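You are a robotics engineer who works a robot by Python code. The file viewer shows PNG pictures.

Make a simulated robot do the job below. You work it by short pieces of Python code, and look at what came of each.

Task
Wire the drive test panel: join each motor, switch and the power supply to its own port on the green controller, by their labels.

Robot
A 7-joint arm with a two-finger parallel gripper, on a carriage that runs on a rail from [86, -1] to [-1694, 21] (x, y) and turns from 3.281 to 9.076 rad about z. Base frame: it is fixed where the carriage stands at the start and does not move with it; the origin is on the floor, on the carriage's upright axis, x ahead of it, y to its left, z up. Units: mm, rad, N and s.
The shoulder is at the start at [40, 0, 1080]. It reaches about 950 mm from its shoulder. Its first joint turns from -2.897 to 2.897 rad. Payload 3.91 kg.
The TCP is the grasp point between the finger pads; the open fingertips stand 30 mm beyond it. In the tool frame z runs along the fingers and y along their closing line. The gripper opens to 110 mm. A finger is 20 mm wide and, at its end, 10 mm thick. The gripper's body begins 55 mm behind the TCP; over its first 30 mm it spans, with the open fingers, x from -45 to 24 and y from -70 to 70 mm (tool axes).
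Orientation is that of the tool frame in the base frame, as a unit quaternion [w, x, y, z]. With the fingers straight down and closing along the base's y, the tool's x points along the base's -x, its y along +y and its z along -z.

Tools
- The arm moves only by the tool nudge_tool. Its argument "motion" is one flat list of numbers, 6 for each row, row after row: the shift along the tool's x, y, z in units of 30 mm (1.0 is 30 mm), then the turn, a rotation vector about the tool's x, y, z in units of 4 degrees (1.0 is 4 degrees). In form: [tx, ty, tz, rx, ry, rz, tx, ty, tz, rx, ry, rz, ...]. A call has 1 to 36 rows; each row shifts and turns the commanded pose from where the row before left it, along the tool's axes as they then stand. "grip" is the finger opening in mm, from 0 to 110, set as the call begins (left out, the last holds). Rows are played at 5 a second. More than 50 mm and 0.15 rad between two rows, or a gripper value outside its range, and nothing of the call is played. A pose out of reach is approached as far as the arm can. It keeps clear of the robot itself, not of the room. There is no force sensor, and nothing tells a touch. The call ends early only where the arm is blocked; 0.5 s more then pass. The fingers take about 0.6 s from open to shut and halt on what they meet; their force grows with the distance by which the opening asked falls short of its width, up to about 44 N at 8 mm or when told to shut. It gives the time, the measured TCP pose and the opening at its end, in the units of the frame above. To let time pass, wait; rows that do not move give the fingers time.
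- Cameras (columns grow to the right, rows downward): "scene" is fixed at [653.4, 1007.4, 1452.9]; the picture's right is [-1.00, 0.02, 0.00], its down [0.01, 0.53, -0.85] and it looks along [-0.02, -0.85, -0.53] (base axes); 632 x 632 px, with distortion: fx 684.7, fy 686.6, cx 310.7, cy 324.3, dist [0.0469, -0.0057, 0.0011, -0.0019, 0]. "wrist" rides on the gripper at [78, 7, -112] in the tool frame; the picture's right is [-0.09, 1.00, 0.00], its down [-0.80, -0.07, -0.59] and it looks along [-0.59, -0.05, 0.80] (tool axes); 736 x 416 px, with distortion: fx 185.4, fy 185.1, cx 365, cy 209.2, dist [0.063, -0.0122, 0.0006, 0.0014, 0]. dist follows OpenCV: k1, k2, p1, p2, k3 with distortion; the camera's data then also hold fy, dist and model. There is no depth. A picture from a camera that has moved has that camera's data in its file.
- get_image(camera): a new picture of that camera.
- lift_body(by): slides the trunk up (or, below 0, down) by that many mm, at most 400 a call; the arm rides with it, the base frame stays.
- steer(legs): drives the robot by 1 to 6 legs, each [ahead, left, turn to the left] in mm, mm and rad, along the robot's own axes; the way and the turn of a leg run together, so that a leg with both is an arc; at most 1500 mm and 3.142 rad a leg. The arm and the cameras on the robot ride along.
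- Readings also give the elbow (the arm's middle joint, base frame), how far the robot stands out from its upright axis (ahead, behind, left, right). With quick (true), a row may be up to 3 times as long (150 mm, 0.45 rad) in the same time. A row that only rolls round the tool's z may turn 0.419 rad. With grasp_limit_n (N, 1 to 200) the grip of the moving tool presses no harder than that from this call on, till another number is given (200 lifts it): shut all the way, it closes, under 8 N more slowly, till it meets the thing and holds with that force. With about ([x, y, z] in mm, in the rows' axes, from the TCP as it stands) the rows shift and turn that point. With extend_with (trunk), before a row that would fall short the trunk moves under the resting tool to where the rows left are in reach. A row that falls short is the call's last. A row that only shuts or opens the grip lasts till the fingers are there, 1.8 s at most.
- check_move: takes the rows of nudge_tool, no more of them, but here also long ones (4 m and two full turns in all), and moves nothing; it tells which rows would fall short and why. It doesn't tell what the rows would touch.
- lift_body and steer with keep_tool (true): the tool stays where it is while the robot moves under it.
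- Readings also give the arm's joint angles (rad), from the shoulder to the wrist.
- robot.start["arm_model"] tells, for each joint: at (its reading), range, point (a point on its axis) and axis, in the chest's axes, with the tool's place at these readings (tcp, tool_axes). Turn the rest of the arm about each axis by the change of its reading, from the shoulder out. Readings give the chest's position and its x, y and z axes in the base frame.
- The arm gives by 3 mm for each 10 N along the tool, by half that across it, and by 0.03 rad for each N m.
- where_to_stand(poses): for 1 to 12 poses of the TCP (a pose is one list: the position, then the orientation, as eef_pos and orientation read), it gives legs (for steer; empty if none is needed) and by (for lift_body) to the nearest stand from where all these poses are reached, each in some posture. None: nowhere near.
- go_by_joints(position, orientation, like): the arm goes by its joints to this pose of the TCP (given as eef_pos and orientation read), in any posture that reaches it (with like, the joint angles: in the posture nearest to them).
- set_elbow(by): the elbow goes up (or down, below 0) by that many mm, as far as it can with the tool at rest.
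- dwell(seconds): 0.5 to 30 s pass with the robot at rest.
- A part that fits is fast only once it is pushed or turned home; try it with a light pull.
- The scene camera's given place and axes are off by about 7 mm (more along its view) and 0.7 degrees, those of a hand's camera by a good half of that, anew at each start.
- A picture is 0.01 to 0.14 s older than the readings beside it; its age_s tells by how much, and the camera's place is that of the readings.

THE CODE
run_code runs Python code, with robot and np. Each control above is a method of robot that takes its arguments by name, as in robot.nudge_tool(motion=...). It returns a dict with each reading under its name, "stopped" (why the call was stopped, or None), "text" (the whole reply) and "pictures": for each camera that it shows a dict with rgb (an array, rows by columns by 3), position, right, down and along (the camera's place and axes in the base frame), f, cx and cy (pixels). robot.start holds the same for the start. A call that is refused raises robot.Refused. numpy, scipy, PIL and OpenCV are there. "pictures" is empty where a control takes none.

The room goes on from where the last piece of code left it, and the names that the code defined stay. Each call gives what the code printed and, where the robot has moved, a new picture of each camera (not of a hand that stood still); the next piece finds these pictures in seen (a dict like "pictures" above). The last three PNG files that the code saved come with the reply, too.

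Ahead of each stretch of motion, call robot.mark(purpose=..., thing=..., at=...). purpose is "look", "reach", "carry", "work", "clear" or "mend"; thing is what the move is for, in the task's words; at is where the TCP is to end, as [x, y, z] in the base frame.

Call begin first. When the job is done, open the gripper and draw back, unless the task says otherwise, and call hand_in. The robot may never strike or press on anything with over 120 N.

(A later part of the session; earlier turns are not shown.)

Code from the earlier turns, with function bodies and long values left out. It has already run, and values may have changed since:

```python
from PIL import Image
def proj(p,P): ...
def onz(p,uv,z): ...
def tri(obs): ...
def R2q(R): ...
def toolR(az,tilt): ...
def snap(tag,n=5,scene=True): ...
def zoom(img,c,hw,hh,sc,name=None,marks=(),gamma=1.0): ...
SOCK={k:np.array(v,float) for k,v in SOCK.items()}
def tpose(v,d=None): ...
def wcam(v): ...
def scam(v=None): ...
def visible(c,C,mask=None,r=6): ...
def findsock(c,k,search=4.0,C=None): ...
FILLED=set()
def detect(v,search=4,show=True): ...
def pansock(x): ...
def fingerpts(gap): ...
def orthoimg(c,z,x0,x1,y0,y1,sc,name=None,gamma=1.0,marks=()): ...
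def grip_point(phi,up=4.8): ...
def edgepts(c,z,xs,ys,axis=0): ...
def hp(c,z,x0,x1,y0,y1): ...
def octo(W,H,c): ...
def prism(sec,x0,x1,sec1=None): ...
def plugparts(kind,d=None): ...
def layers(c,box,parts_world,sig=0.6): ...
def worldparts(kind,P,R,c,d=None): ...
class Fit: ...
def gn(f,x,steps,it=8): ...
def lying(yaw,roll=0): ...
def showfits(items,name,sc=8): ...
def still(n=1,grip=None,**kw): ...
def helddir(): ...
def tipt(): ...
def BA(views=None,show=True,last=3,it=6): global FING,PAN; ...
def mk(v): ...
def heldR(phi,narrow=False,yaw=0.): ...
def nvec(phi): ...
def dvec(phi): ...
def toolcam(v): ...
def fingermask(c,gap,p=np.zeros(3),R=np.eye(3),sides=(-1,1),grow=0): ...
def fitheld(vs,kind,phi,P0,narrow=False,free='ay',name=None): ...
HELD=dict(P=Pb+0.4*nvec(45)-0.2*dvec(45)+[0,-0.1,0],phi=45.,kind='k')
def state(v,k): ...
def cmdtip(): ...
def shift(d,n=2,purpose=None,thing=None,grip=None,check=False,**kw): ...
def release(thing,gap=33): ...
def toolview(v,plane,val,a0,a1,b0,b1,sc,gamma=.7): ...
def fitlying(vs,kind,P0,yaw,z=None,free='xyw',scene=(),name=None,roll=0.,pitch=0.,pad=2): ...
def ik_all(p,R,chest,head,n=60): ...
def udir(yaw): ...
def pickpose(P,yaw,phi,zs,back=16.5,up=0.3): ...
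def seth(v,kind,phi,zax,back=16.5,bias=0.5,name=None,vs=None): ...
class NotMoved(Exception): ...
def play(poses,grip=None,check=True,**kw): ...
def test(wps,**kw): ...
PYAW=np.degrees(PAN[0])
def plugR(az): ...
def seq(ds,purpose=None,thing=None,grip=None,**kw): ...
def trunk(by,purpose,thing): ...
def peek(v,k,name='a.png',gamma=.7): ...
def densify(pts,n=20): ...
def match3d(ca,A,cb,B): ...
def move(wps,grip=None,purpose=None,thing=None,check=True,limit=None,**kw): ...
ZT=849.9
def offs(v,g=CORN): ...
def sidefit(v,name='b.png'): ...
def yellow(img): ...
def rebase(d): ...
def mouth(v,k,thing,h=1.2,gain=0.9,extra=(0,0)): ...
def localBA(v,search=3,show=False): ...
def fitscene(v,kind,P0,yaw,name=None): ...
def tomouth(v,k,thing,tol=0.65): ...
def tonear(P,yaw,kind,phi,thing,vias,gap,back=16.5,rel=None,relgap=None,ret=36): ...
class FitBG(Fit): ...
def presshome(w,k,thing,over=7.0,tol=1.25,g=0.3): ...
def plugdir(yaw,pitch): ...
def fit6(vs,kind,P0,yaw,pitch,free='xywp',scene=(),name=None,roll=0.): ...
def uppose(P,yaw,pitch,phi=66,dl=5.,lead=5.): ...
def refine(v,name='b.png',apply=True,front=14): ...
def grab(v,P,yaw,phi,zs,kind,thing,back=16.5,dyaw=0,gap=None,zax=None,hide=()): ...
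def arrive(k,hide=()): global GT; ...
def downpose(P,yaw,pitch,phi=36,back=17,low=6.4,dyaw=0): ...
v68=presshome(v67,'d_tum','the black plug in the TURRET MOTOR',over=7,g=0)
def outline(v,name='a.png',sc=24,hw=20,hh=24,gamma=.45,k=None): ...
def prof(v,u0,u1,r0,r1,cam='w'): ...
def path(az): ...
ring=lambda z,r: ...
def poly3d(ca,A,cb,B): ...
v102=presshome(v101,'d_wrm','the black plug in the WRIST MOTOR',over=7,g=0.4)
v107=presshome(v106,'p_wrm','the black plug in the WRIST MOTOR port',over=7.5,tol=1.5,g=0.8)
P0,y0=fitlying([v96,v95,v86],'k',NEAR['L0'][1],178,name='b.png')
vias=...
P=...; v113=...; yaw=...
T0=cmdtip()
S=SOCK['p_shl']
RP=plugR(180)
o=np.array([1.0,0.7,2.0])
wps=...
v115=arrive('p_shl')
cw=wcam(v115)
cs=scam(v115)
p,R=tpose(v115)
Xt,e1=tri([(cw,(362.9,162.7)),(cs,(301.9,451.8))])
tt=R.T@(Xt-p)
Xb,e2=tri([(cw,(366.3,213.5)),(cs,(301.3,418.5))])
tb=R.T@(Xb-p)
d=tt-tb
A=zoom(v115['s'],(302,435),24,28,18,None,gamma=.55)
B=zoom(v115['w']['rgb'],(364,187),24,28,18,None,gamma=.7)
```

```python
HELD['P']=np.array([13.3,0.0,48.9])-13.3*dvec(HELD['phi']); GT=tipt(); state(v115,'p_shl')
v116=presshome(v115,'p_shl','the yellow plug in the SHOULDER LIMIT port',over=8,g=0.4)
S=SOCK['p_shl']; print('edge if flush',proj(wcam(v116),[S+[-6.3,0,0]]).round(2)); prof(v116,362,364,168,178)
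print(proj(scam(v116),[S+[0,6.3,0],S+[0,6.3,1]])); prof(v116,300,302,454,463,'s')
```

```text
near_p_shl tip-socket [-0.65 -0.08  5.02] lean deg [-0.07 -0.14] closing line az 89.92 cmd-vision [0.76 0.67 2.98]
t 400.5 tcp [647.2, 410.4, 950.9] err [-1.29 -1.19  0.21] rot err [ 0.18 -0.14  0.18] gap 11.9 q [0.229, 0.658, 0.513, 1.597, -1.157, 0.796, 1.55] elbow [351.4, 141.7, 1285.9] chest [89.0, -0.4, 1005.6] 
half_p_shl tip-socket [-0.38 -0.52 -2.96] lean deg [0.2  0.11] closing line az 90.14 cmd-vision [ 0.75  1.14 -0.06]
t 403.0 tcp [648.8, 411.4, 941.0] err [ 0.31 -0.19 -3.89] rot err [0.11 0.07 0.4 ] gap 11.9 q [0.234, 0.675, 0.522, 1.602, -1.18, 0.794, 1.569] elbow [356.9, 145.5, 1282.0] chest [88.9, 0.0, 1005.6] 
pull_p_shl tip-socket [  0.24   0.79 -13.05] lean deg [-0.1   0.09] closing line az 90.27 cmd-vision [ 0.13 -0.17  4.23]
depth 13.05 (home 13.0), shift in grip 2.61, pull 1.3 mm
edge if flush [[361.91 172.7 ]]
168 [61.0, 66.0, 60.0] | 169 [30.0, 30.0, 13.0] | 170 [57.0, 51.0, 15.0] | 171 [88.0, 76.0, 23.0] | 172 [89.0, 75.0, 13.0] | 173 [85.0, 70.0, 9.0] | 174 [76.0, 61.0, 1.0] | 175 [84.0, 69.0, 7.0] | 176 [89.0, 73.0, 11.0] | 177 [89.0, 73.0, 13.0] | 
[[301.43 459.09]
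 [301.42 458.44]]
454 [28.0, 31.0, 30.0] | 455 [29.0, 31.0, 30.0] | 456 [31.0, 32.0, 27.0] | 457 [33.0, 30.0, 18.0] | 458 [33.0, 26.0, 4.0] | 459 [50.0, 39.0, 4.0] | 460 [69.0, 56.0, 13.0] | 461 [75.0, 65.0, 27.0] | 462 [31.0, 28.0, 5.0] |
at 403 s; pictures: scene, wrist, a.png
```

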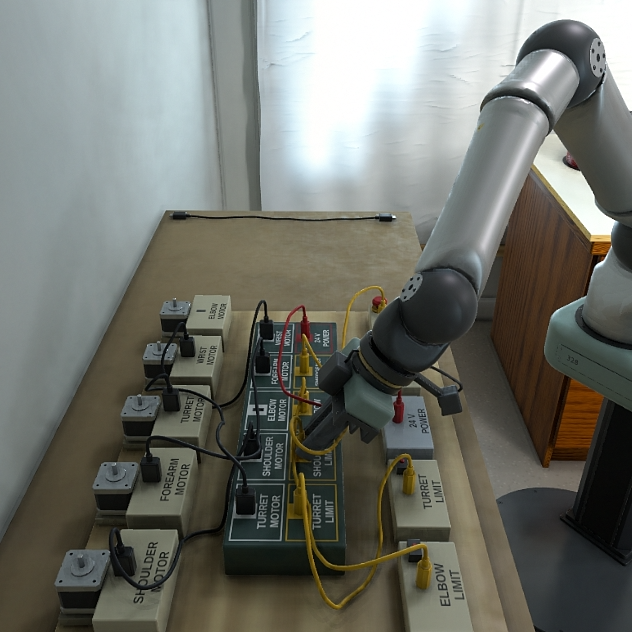

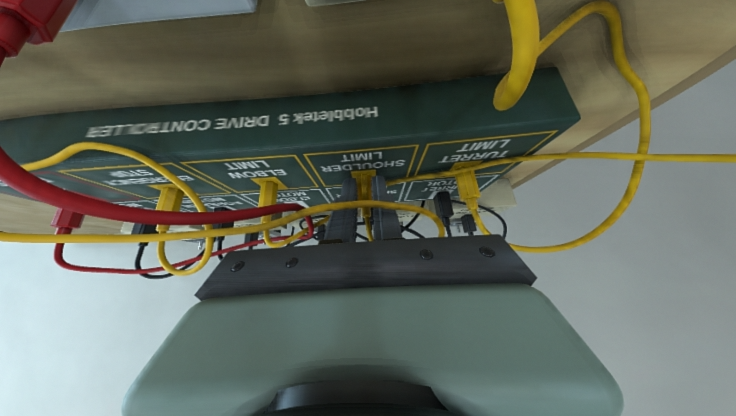

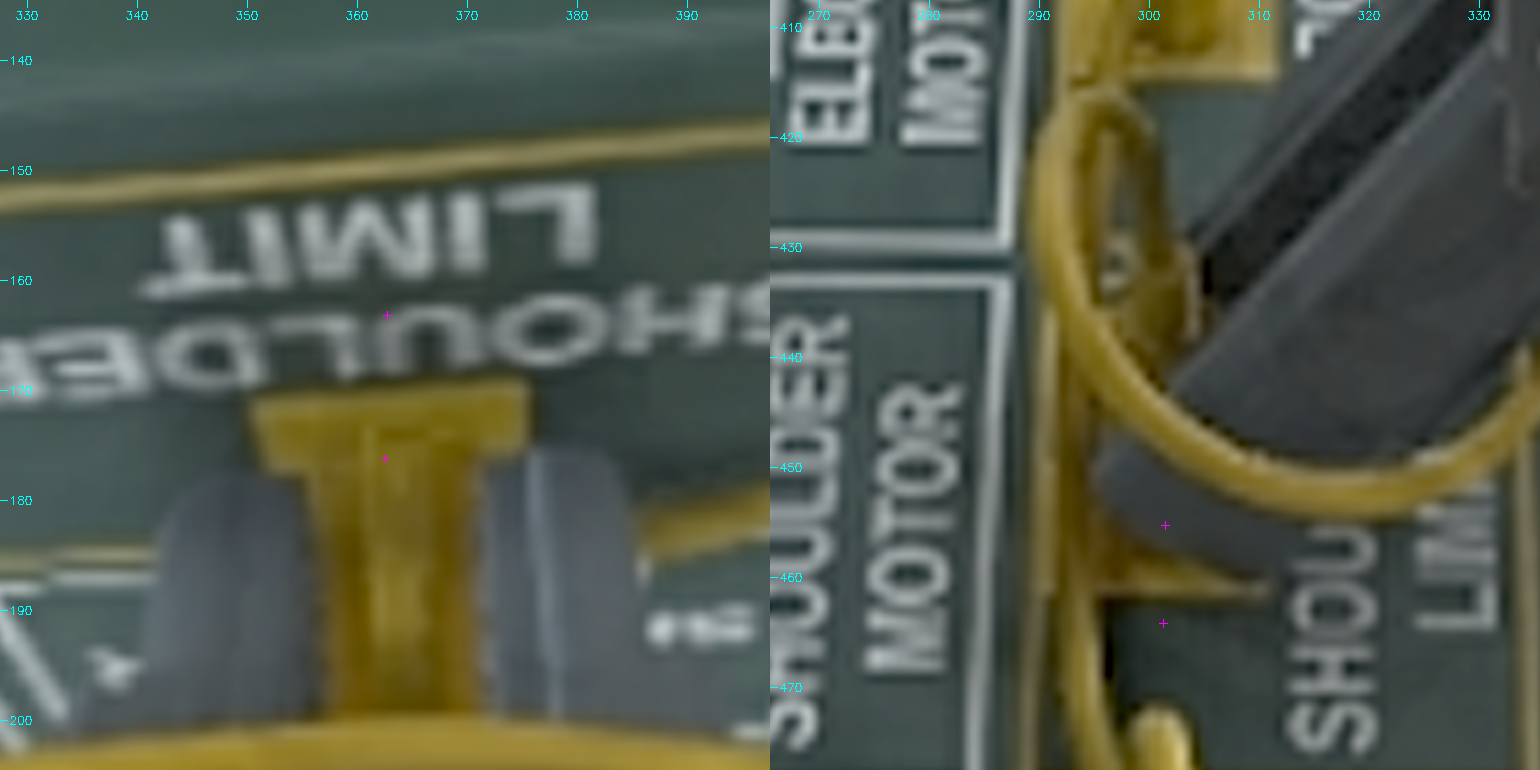

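```python
vias=[(np.array([618,385,1048.]),toolR(182,-32)),(np.array([568,130,1075.]),toolR(184,-10)),(np.array([518,-190,1015.]),toolR(184,28))]
v117,P,yaw=tonear(P0,y0,'k',36,'black plug of the elbow motor lead',vias,25,back=17,rel='yellow plug in the SHOULDER LIMIT port',relgap=25,ret=46)
zoom(v117['s'],(235,400),100,110,6,'b.png',gamma=.6)
```

```text
t 403.6 tcp [647.3, 409.4, 942.3] err [-1.19 -2.19 -2.59] rot err [ 0.07 -0.4   0.14] gap 24.8 q [0.232, 0.67, 0.518, 1.609, -1.189, 0.791, 1.58] elbow [356.6, 143.6, 1283.3] chest [88.5, -0.3, 1005.9] 
t 410.2 tcp [509.8, -410.0, 899.6] err [-2.53 -1.01 -0.32] rot err [ 0.04 -0.15 -0.13] gap 24.8 q [1.386, 1.141, 0.208, 0.855, -0.691, 1.972, -0.56] elbow [393.3, -217.3, 1131.6] chest [90.6, -2.1, 1005.4] 
front [ 472.9  -408.52  856.3 ] yaw 178.8 pitch 0.0 roll 0.0 rms 1.22
at 410 s; pictures: scene, wrist, a.png, b.png
```

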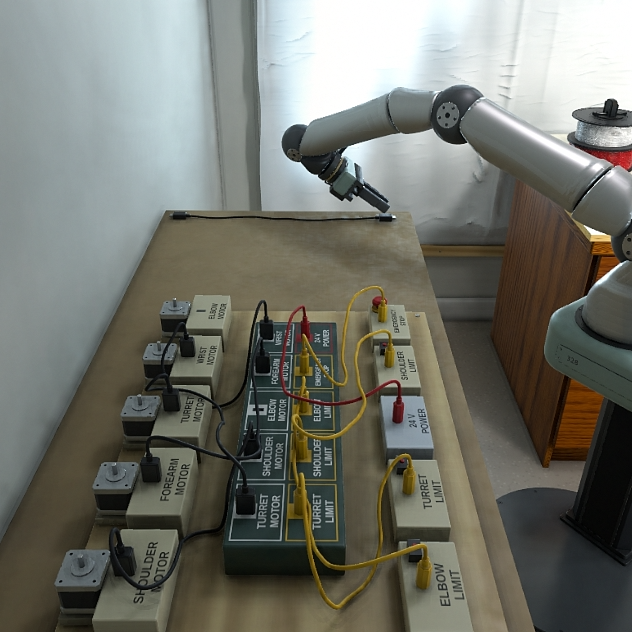

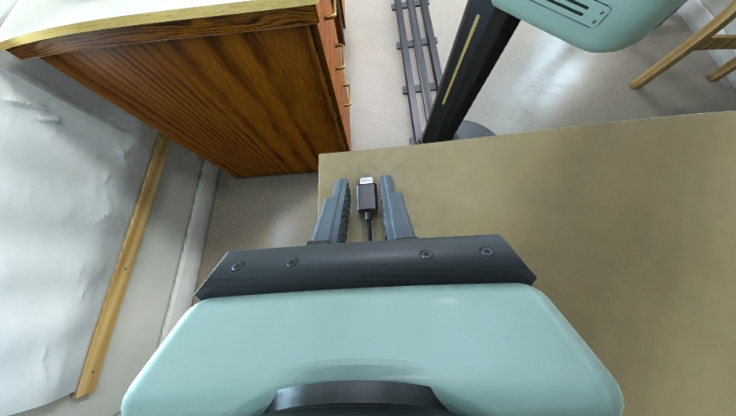

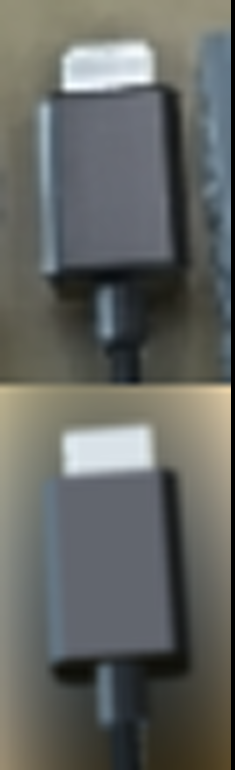

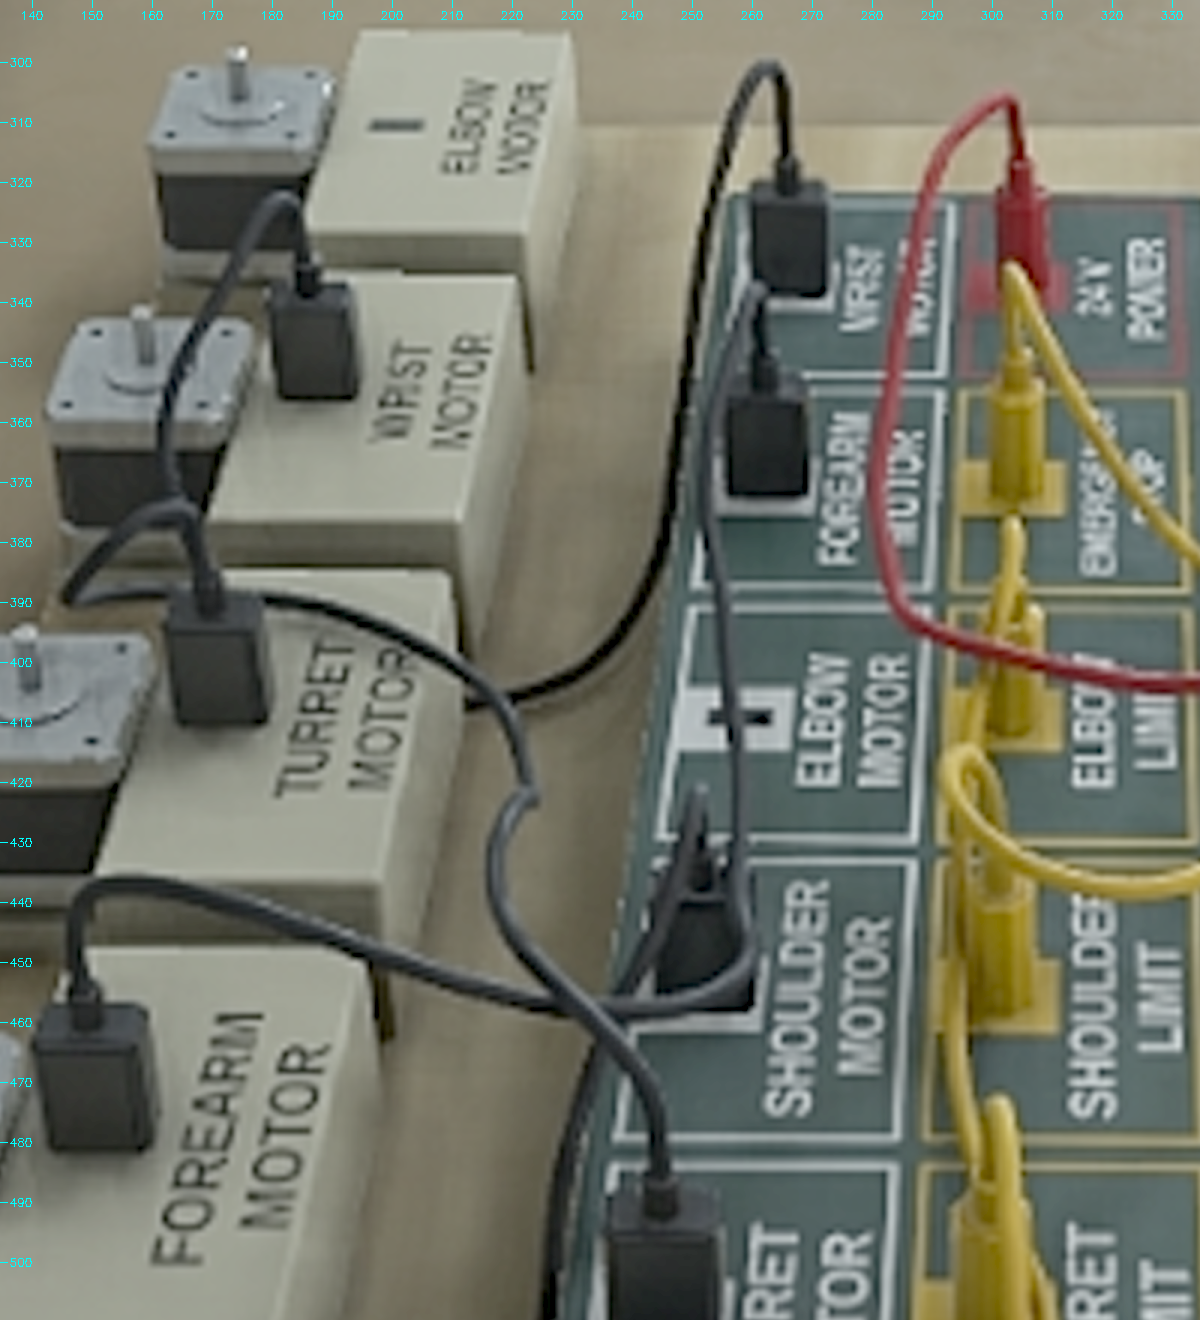

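```python
v118=grab(v117,P,yaw,36,ZT,'k','black plug of the elbow motor lead',back=17,gap=31)
GT=tipt(); T0=cmdtip(); S=SOCK['d_elm']; RP=plugR(270+PYAW); print(T0,HELD); o=np.array([1.3,0.5,1.2])
wps=[(T0+[6,0,65],toolR(179,48),24),((520,-407,1000),toolR(180,18)),((575,-400,1115),toolR(184,-15)),((603,-345,1192),toolR(200,-33)),((608,-170,1130),toolR(240,-36)),((678,-48,1030),toolR(271,-36)),((788,48,960),toolR(272,-36),32),(S+o+[-4,-4,24],RP,20),(S+o+[0,0,7],RP,10)]
t=test(wps,v=42,w=0.135); print(t)
assert abs(HELD['P'][2]-38.8)<2.5
move(wps,v=42,w=0.135,purpose='carry',thing='black plug to the ELBOW MOTOR')
v119=arrive('d_elm')
```

```text
t 411.4 tcp [507.2, -409.1, 876.1] err [-2.65 -0.48 -0.09] rot err [-0.01 -0.1  -0.05] gap 31.1 q [1.388, 1.164, 0.202, 0.878, -0.684, 1.934, -0.536] elbow [391.3, -219.7, 1123.1] chest [90.6, -2.1, 1005.5] 
t 412.0 tcp [509.5, -409.9, 875.8] err [-0.35 -1.28 -0.39] rot err [-0.06 -0.1   0.11] gap 18.8 q [1.386, 1.169, 0.201, 0.869, -0.684, 1.937, -0.538] elbow [393.1, -223.2, 1118.3] chest [90.8, -2.2, 1005.4] 
corner z 849.7 delta 6.76 phi 36.1 front [ 4.56  0.33 38.49] ahead of corner 15.4 1.24
[ 467.25 -407.37  857.31] {'P': array([ 4.58,  0.33, 38.47]), 'phi': np.float64(36.1269299713977), 'kind': 'k', 'narrow': False}
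every row is in reach
t 419.6 tcp [826.2, 62.3, 955.2] err [-1.94 -0.25 -1.9 ] rot err [-0.23 -0.46  0.07] gap 18.8 q [1.031, 1.154, 0.862, 0.764, -0.143, 1.368, -1.506] elbow [464.1, -90.2, 1140.6] chest [89.4, -1.4, 1006.2] 
  view near_d_elm 1 corr [-1.06 -0.03 -0.15] [-0.    0.02  0.01] outliers []
refine h 0.59 delta 7.37 front [ 4.67  0.26 37.59] cost [90. 79. 69. 55. 40. 23.  9.  0.  4. 20. 39. 60. 81.]
near_d_elm tip-socket [-0.92  0.28  6.99] lean deg [ 0.44 -0.22] closing line az 179.31 cmd-vision [ 2.25 -0.37  1.87]
at 420 s; pictures: scene, wrist, c.png, b.png, a.png
```

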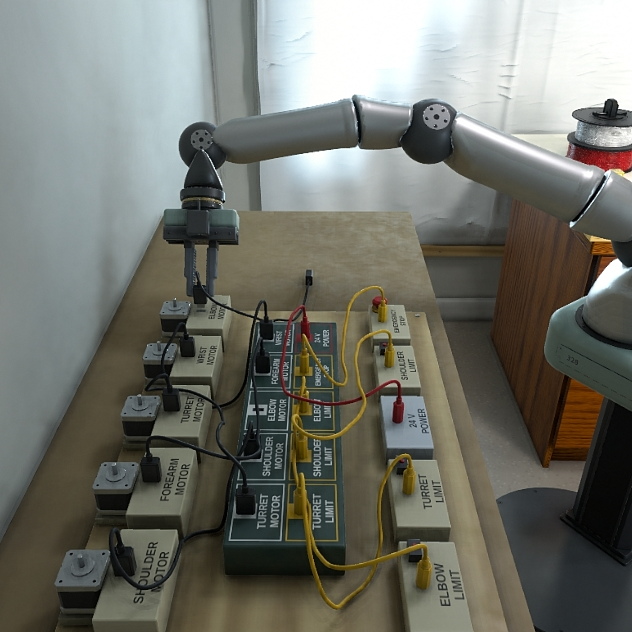

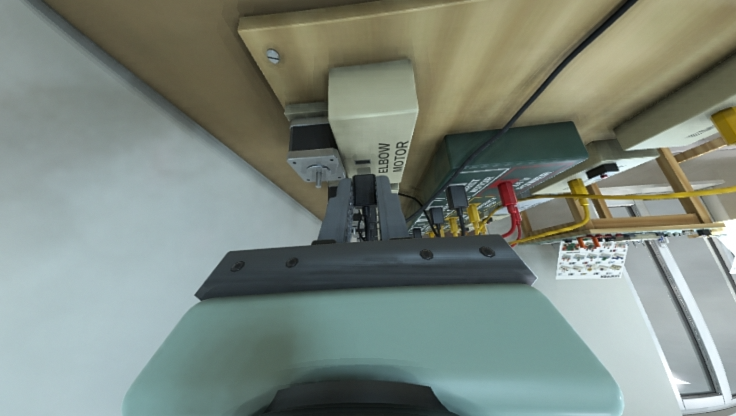

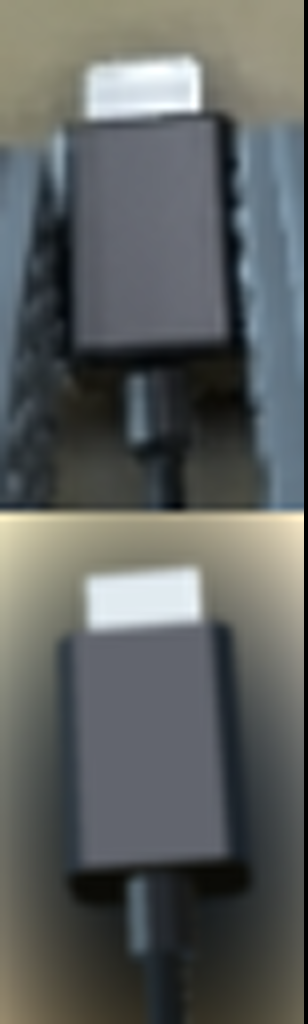

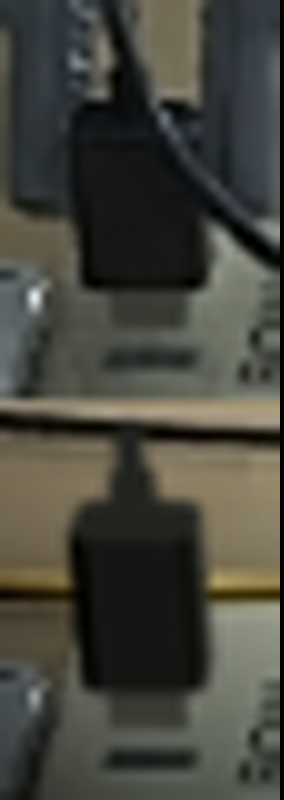

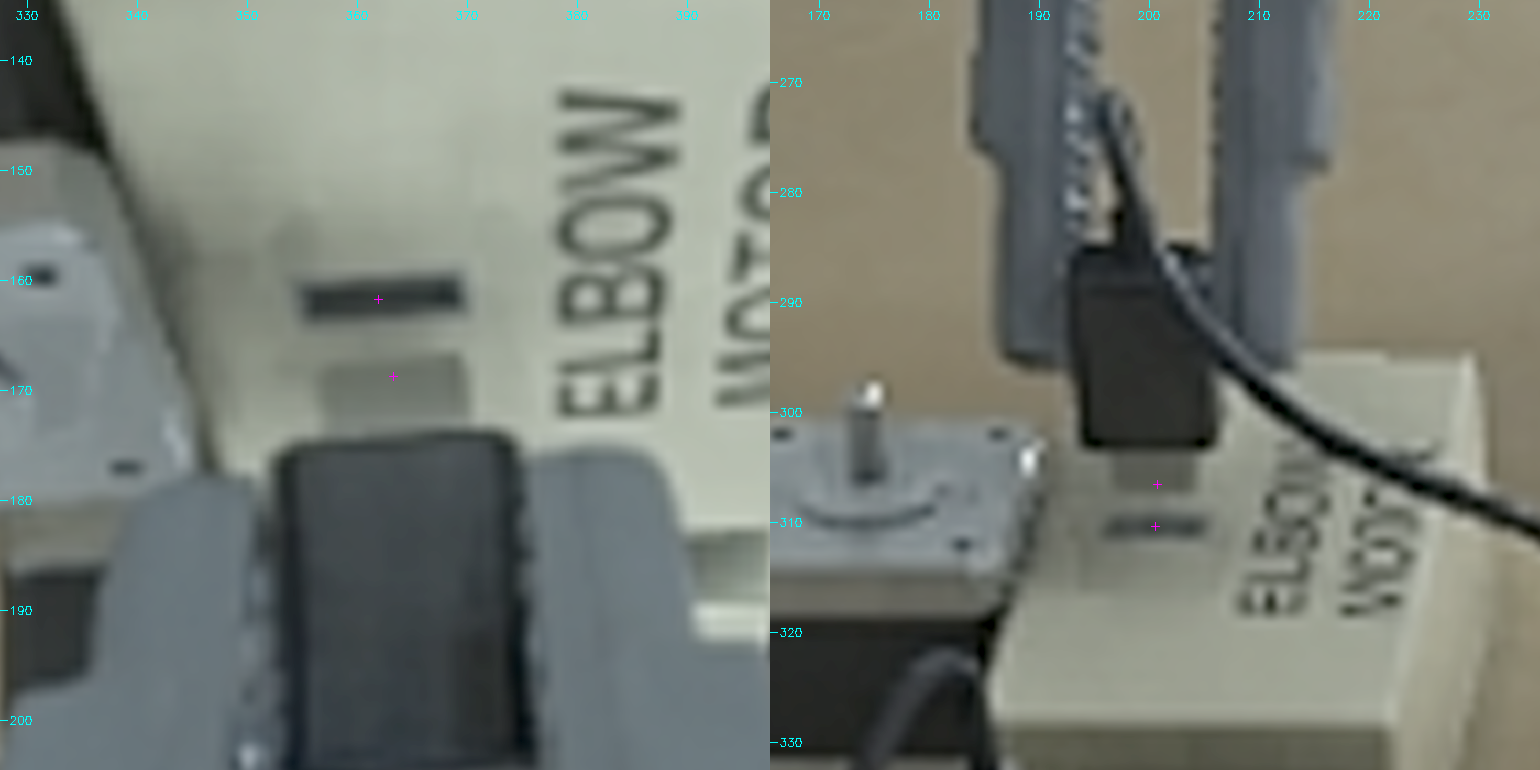

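```python
v120=mouth(v119,'d_elm','black plug to the ELBOW MOTOR',h=1.4,gain=0.6)
```

```text
near_d_elm tip-socket [-0.92  0.28  6.99] lean deg [ 0.44 -0.22] closing line az 179.31 cmd-vision [ 2.25 -0.37  1.87]
t 420.5 tcp [826.6, 62.3, 951.1] err [-2.09 -0.08 -0.41] rot err [-0.23 -0.46  0.07] gap 18.8 q [1.031, 1.159, 0.86, 0.764, -0.145, 1.361, -1.51] elbow [461.7, -90.8, 1135.4] chest [89.3, -1.4, 1006.2] 
mouth_d_elm tip-socket [0.09 0.09 2.88] lean deg [ 0.46 -0.2 ] closing line az 179.31 cmd-vision [ 1.79 -0.35  0.39]
at 420 s; pictures: scene, wrist, a.png
```

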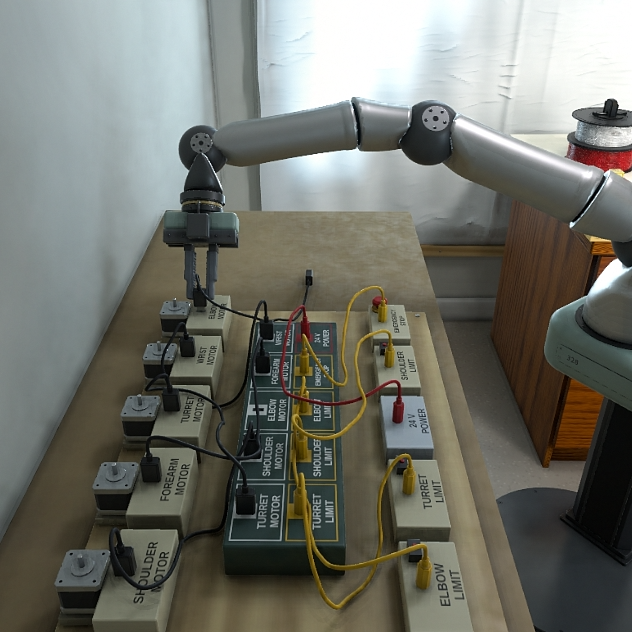

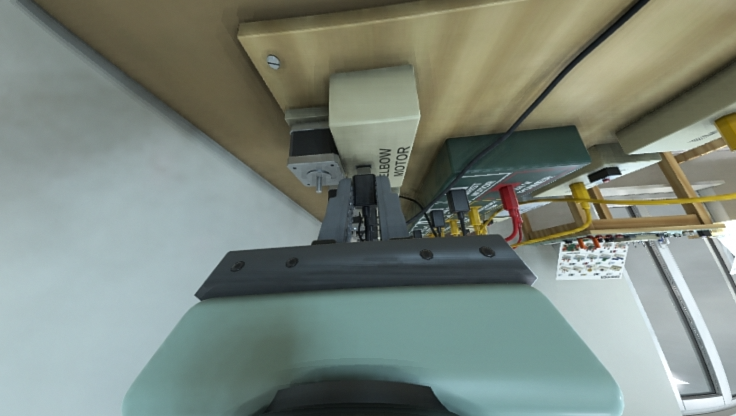

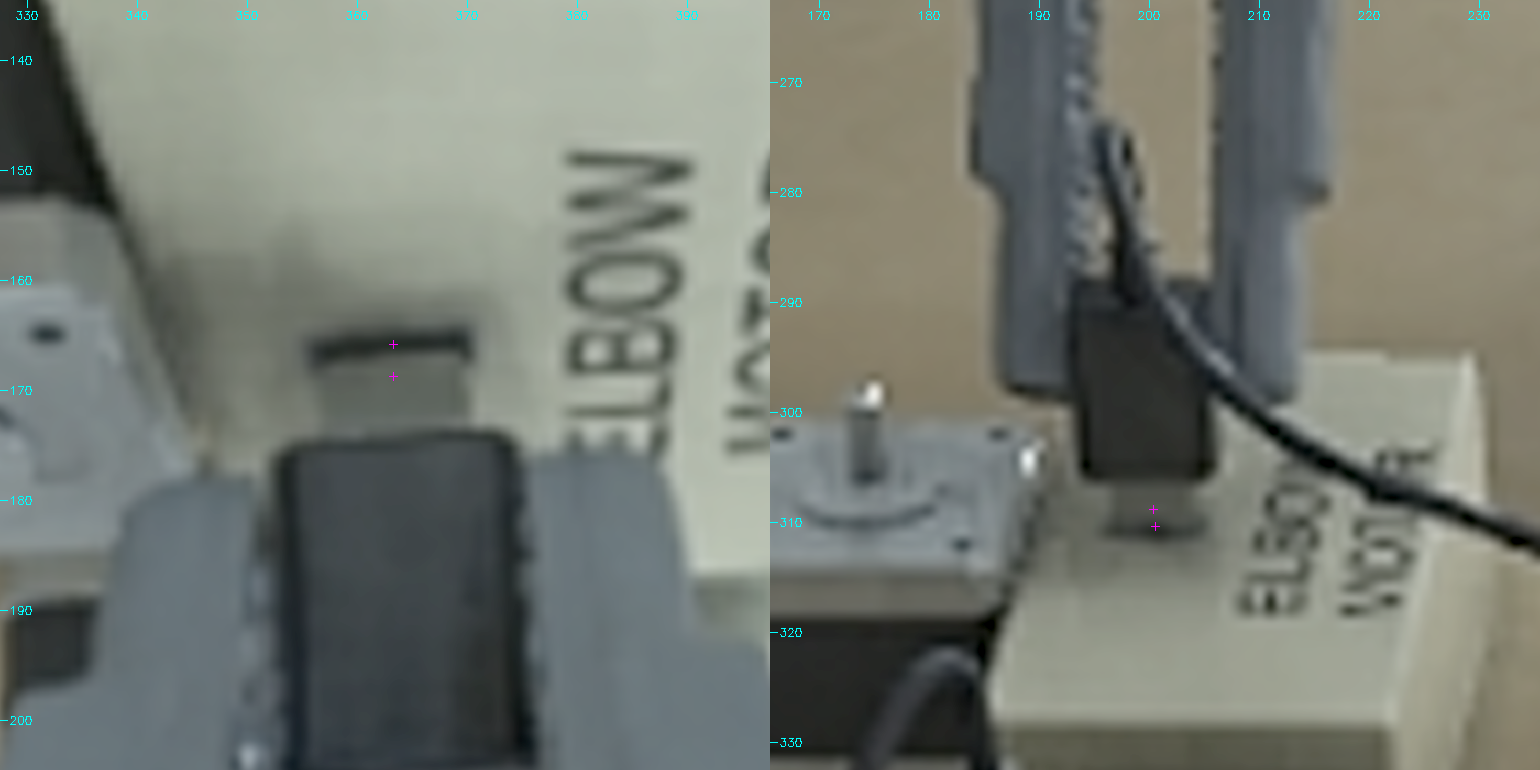

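```python
v121=presshome(v120,'d_elm','the black plug in the ELBOW MOTOR',over=7,g=0)
S=SOCK['d_elm']; print('edge if flush',proj(wcam(v121),[S+[0,-6.35,0]]).round(2)); prof(v121,361,365,169,179)
print(proj(scam(v121),[S+[0,6.35,0],S+[0,6.35,1]])); prof(v121,198,203,309,317,'s')
Pf=onz(scam(v121),(309.5,274),ZT+9.4)[0]; print(Pf)
print(fit6([],'k',Pf,268,0,free='xyw',scene=[v121],name='c.png',roll=90)[:3])
zoom(v121['s'],(305,285),25,22,20,'b.png',gamma=.6)
```

```text
t 421.6 tcp [826.4, 61.1, 944.6] err [-2.29 -1.28  1.97] rot err [ 0.28 -0.62  0.02] gap 18.8 q [1.035, 1.169, 0.86, 0.768, -0.141, 1.351, -1.52] elbow [463.0, -94.4, 1134.0] chest [89.8, -0.4, 1006.4] 
half_d_elm tip-socket [-0.24 -0.21 -3.11] lean deg [0.61 0.29] closing line az 179.38 cmd-vision [ 2.12 -0.05 -2.5 ]
t 423.4 tcp [826.7, 62.3, 941.7] err [-1.99 -0.08  0.17] rot err [-0.06 -0.59 -0.05] gap 18.8 q [1.037, 1.168, 0.855, 0.78, -0.143, 1.342, -1.518] elbow [468.0, -90.4, 1131.5] chest [90.2, -0.4, 1006.2] 
pull_d_elm tip-socket [ 0.26 -0.53 -6.64] lean deg [ 0.52 -0.11] closing line az 179.27 cmd-vision [ 1.62  0.27 -0.07]
depth 6.64 (home 8.3), shift in grip 0.48, pull -0.5 mm
edge if flush [[363.28 172.17]]
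169 [57.0, 60.0, 52.0] | 170 [51.0, 54.0, 46.0] | 171 [46.0, 49.0, 41.0] | 172 [41.0, 44.0, 38.0] | 173 [40.0, 43.0, 38.0] | 174 [39.0, 42.0, 39.0] | 175 [20.0, 24.0, 24.0] | 176 [26.0, 31.0, 33.0] | 177 [26.0, 32.0, 34.0] | 178 [25.0, 31.0, 34.0] | 
[[200.02 312.43]
 [199.97 311.88]]
309 [16.0, 17.0, 15.0] | 310 [14.0, 16.0, 13.0] | 311 [8.0, 10.0, 6.0] | 312 [44.0, 45.0, 40.0] | 313 [58.0, 59.0, 52.0] | 314 [73.0, 75.0, 65.0] | 315 [84.0, 87.0, 75.0] | 316 [96.0, 100.0, 87.0] | 
[ 655.13 -131.85  859.3 ]
front [ 655.68 -133.5   859.3 ] yaw 267.6 pitch 0.0 roll 90.0 rms 0.61
(array([ 655.68, -133.5 ,  859.3 ]), np.float64(267.62562821553894), 0)
at 423 s; pictures: scene, wrist, a.png, c.png, b.png
```

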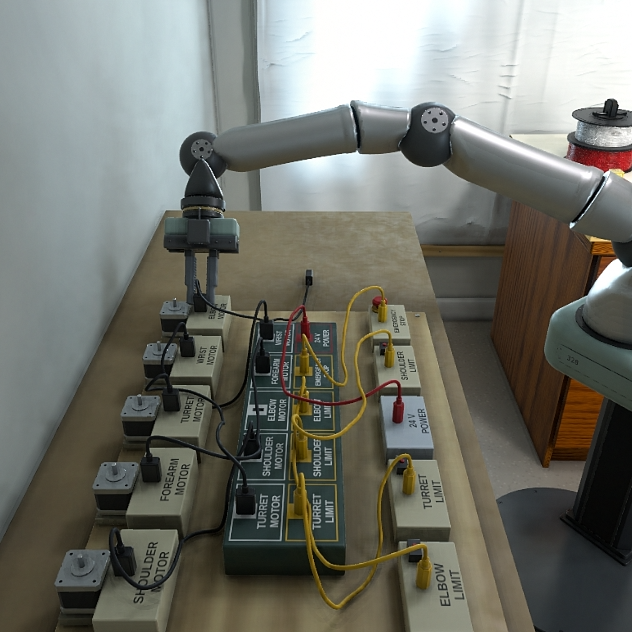

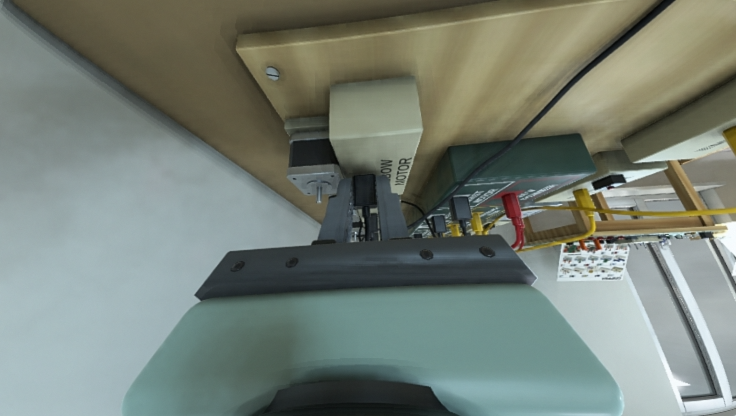

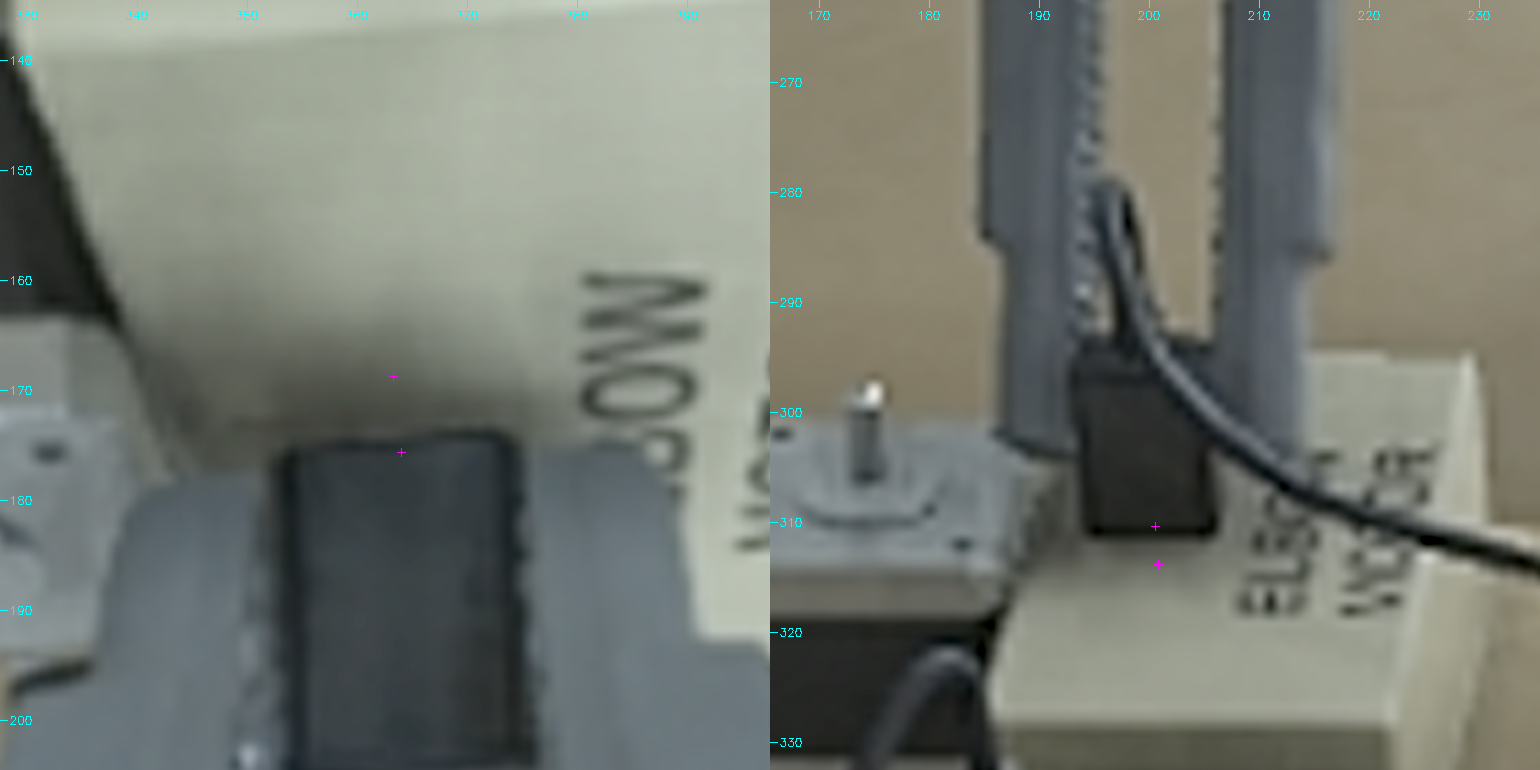

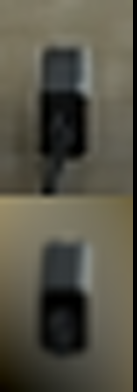

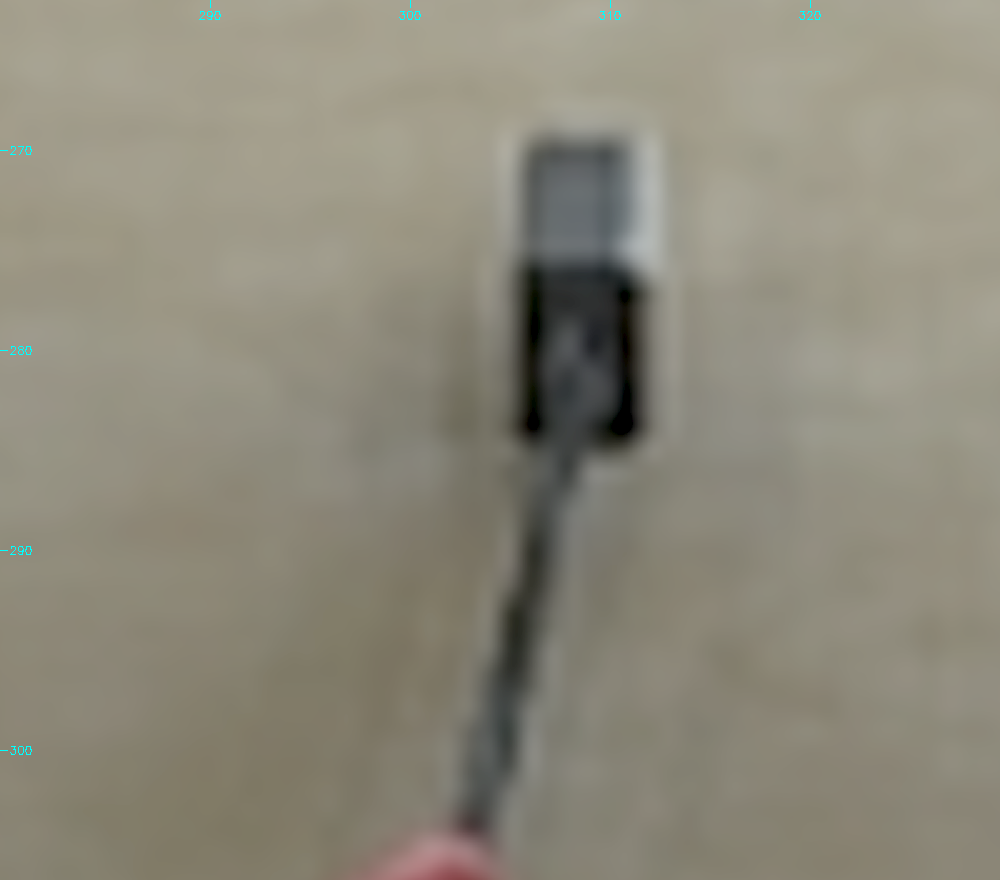

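```python
seq([(0,0,-3)]*4+[(0,0,0)],'work','press the black plug in the ELBOW MOTOR home')
v122=snap('press_d_elm'); state(v122,'d_elm'); peek(v122,'d_elm')
print('edge if flush',proj(wcam(v122),[S+[0,-6.35,0]]).round(2)); prof(v122,361,365,169,179)
print(proj(scam(v122),[S+[0,6.35,0],S+[0,6.35,1]])); prof(v122,198,203,309,317,'s')
```

```text
t 424.5 tcp [826.3, 61.8, 941.2] err [-2.39 -0.58 11.67] rot err [ 0.71 -1.11  0.21] gap 18.8 q [1.045, 1.171, 0.862, 0.787, -0.134, 1.328, -1.534] elbow [465.3, -94.2, 1129.7] chest [88.7, -1.2, 1006.6] 
press_d_elm tip-socket [ 0.43  0.18 -7.17] lean deg [1.23 0.77] closing line az 179.43 cmd-vision [  1.45  -0.44 -11.54]
edge if flush [[363.36 172.49]]
169 [56.0, 59.0, 50.0] | 170 [50.0, 53.0, 45.0] | 171 [46.0, 49.0, 42.0] | 172 [41.0, 45.0, 37.0] | 173 [40.0, 43.0, 37.0] | 174 [38.0, 42.0, 39.0] | 175 [18.0, 22.0, 22.0] | 176 [24.0, 28.0, 30.0] | 177 [24.0, 29.0, 32.0] | 178 [24.0, 29.0, 32.0] | 
[[200.02 312.43]
 [199.97 311.88]]
309 [16.0, 17.0, 15.0] | 310 [14.0, 15.0, 13.0] | 311 [8.0, 9.0, 6.0] | 312 [47.0, 49.0, 43.0] | 313 [63.0, 66.0, 57.0] | 314 [78.0, 81.0, 70.0] | 315 [89.0, 92.0, 80.0] | 316 [97.0, 100.0, 87.0] |
at 425 s; pictures: scene, wrist, a.png
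```

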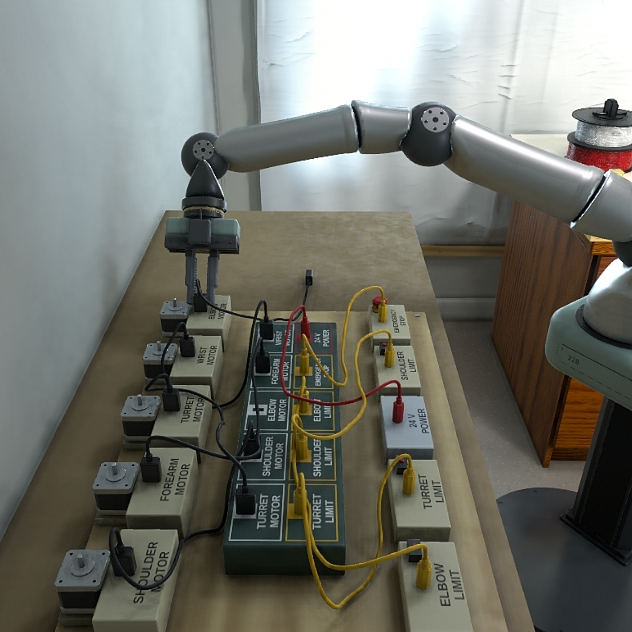

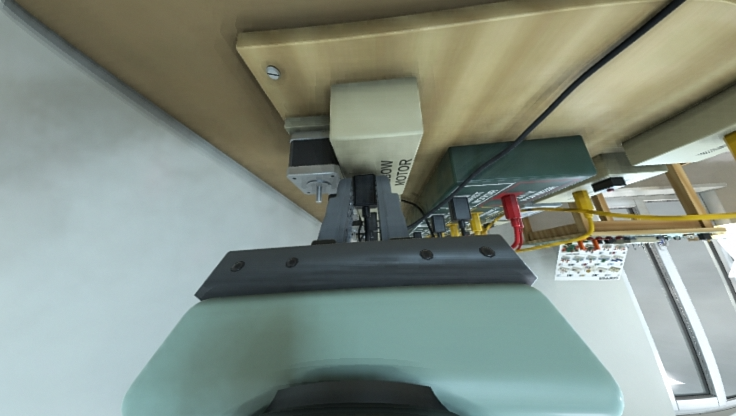

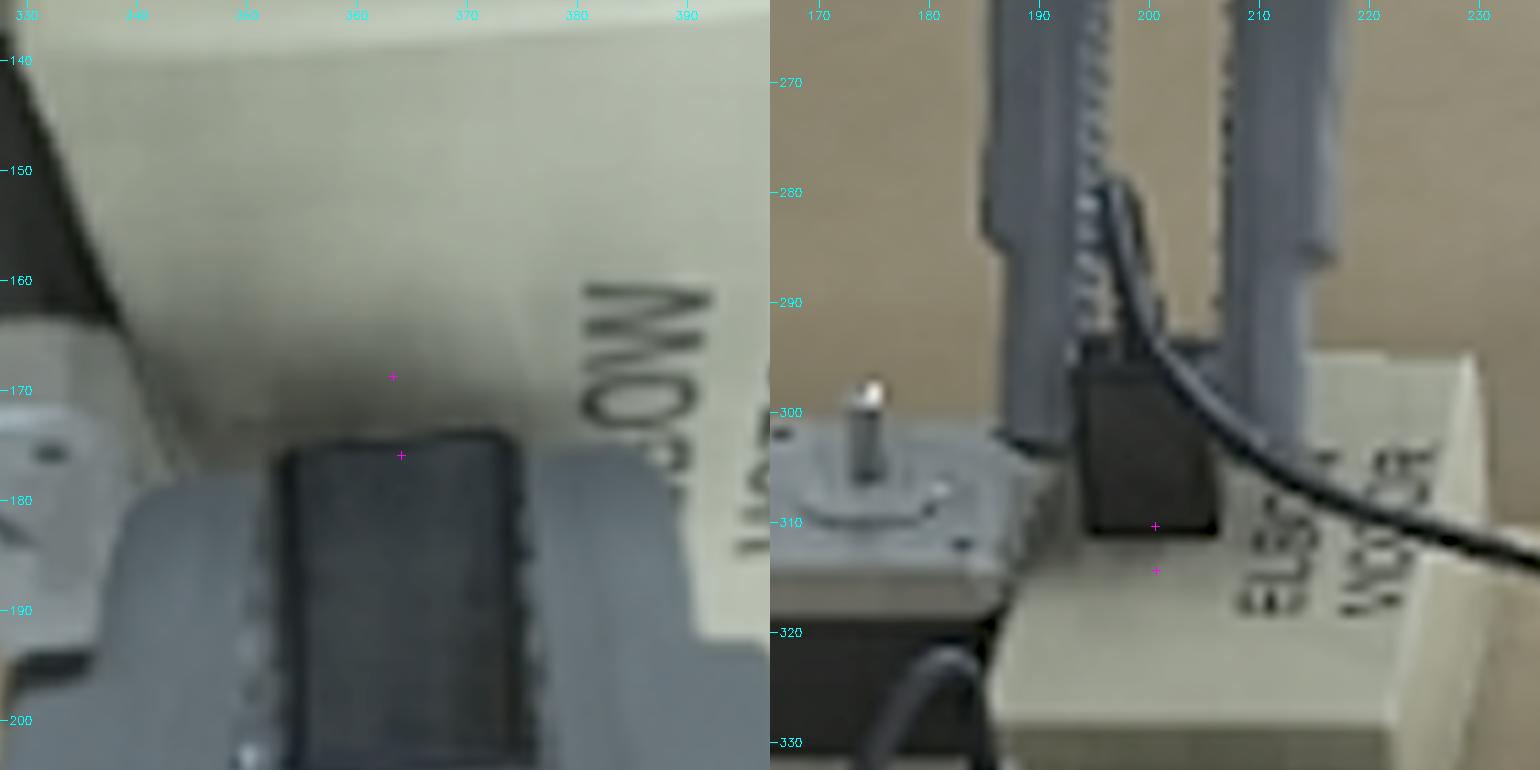

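```python
seq([(0,0,4)]*3+[(0,0,3.2),(0,0,0)],'work','pull lightly on the black plug in the ELBOW MOTOR')
v123=snap('pull_d_elm'); state(v123,'d_elm')
def edgeat(im,u0,u1,r0,r1):
    g=im[r0:r1,u0:u1+1].astype(float).mean((1,2)); return g.round(0).tolist()
for v,k in ((v68,'d_tum'),(v102,'d_wrm'),(v107,'p_wrm'),(v121,'d_elm'),(v123,'d_elm')):
    S=SOCK[k]; q=proj(wcam(v),[S+[0,-6.35,0]])[0]; r0=int(q[1])-2
    print(k,'wrist flush',q.round(2),r0,edgeat(v['w']['rgb'],360,366,r0,r0+8))
for k in ('d_elm','d_wrm','d_tum','d_fom','d_shm','p_wrm','p_fom','p_shm','p_tum'):
    S=SOCK[k]; q=proj(scam(v123),[S+[0,6.35,0],S+[0,6.35,1]]); r0=int(q[0,1])-3; u=int(round(q[0,0]))
    print(k,'scene flush',q[0].round(2),'per mm %.2f'%(q[0,1]-q[1,1]),r0,edgeat(v123['s'],u-2,u+2,r0,r0+7))
A=zoom(v123['w']['rgb'],(363,175),45,30,10,None,gamma=.6); B=zoom(v102['w']['rgb'],(363,175),45,30,10,None,gamma=.6)
Image.fromarray(np.hstack([A,B])).save('a.png')
```

```text
t 425.6 tcp [826.8, 62.4, 941.9] err [-1.89  0.02 -2.83] rot err [-0.39 -0.26 -0.03] gap 18.8 q [1.033, 1.166, 0.85, 0.778, -0.141, 1.346, -1.515] elbow [460.9, -93.9, 1132.9] chest [90.9, -1.3, 1005.6] 
pull_d_elm tip-socket [ 0.06 -0.7  -6.35] lean deg [ 0.26 -0.27] closing line az 179.18 cmd-vision [1.82 0.44 2.84]
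d_tum wrist flush [362.57 172.52] 170 [48.0, 42.0, 37.0, 37.0, 34.0, 19.0, 24.0, 26.0]
d_wrm wrist flush [363.23 171.75] 169 [49.0, 43.0, 42.0, 44.0, 14.0, 21.0, 25.0, 26.0]
p_wrm wrist flush [362.55 171.22] 169 [73.0, 79.0, 68.0, 28.0, 25.0, 28.0, 30.0, 31.0]
d_elm wrist flush [363.28 172.17] 170 [51.0, 45.0, 41.0, 40.0, 38.0, 23.0, 31.0, 31.0]
d_elm wrist flush [363.08 171.96] 169 [57.0, 50.0, 44.0, 40.0, 39.0, 38.0, 23.0, 31.0]
d_elm scene flush [200.02 312.43] per mm 0.55 309 [16.0, 15.0, 8.0, 41.0, 55.0, 70.0, 82.0]
d_wrm scene flush [187.3  356.81] per mm 0.59 353 [15.0, 15.0, 13.0, 4.0, 48.0, 58.0, 75.0]
d_tum scene flush [171.41 411.98] per mm 0.63 408 [15.0, 13.0, 10.0, 22.0, 38.0, 45.0, 54.0]
d_fom scene flush [150.96 482.58] per mm 0.67 479 [13.0, 13.0, 10.0, 24.0, 38.0, 46.0, 55.0]
d_shm scene flush [123.57 576.42] per mm 0.71 573 [26.0, 23.0, 17.0, 17.0, 20.0, 28.0, 40.0]
p_wrm scene flush [266.18 339.4 ] per mm 0.57 336 [14.0, 13.0, 7.0, 31.0, 105.0, 81.0, 37.0]
p_fom scene flush [262.2  373.06] per mm 0.60 370 [9.0, 8.0, 2.0, 46.0, 87.0, 70.0, 17.0]
p_shm scene flush [252.   458.86] per mm 0.65 455 [55.0, 32.0, 19.0, 8.0, 93.0, 98.0, 90.0]
p_tum scene flush [245.28 514.85] per mm 0.68 511 [7.0, 6.0, 3.0, 18.0, 65.0, 64.0, 75.0]
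at 426 s; pictures: scene, wrist, a.png
```

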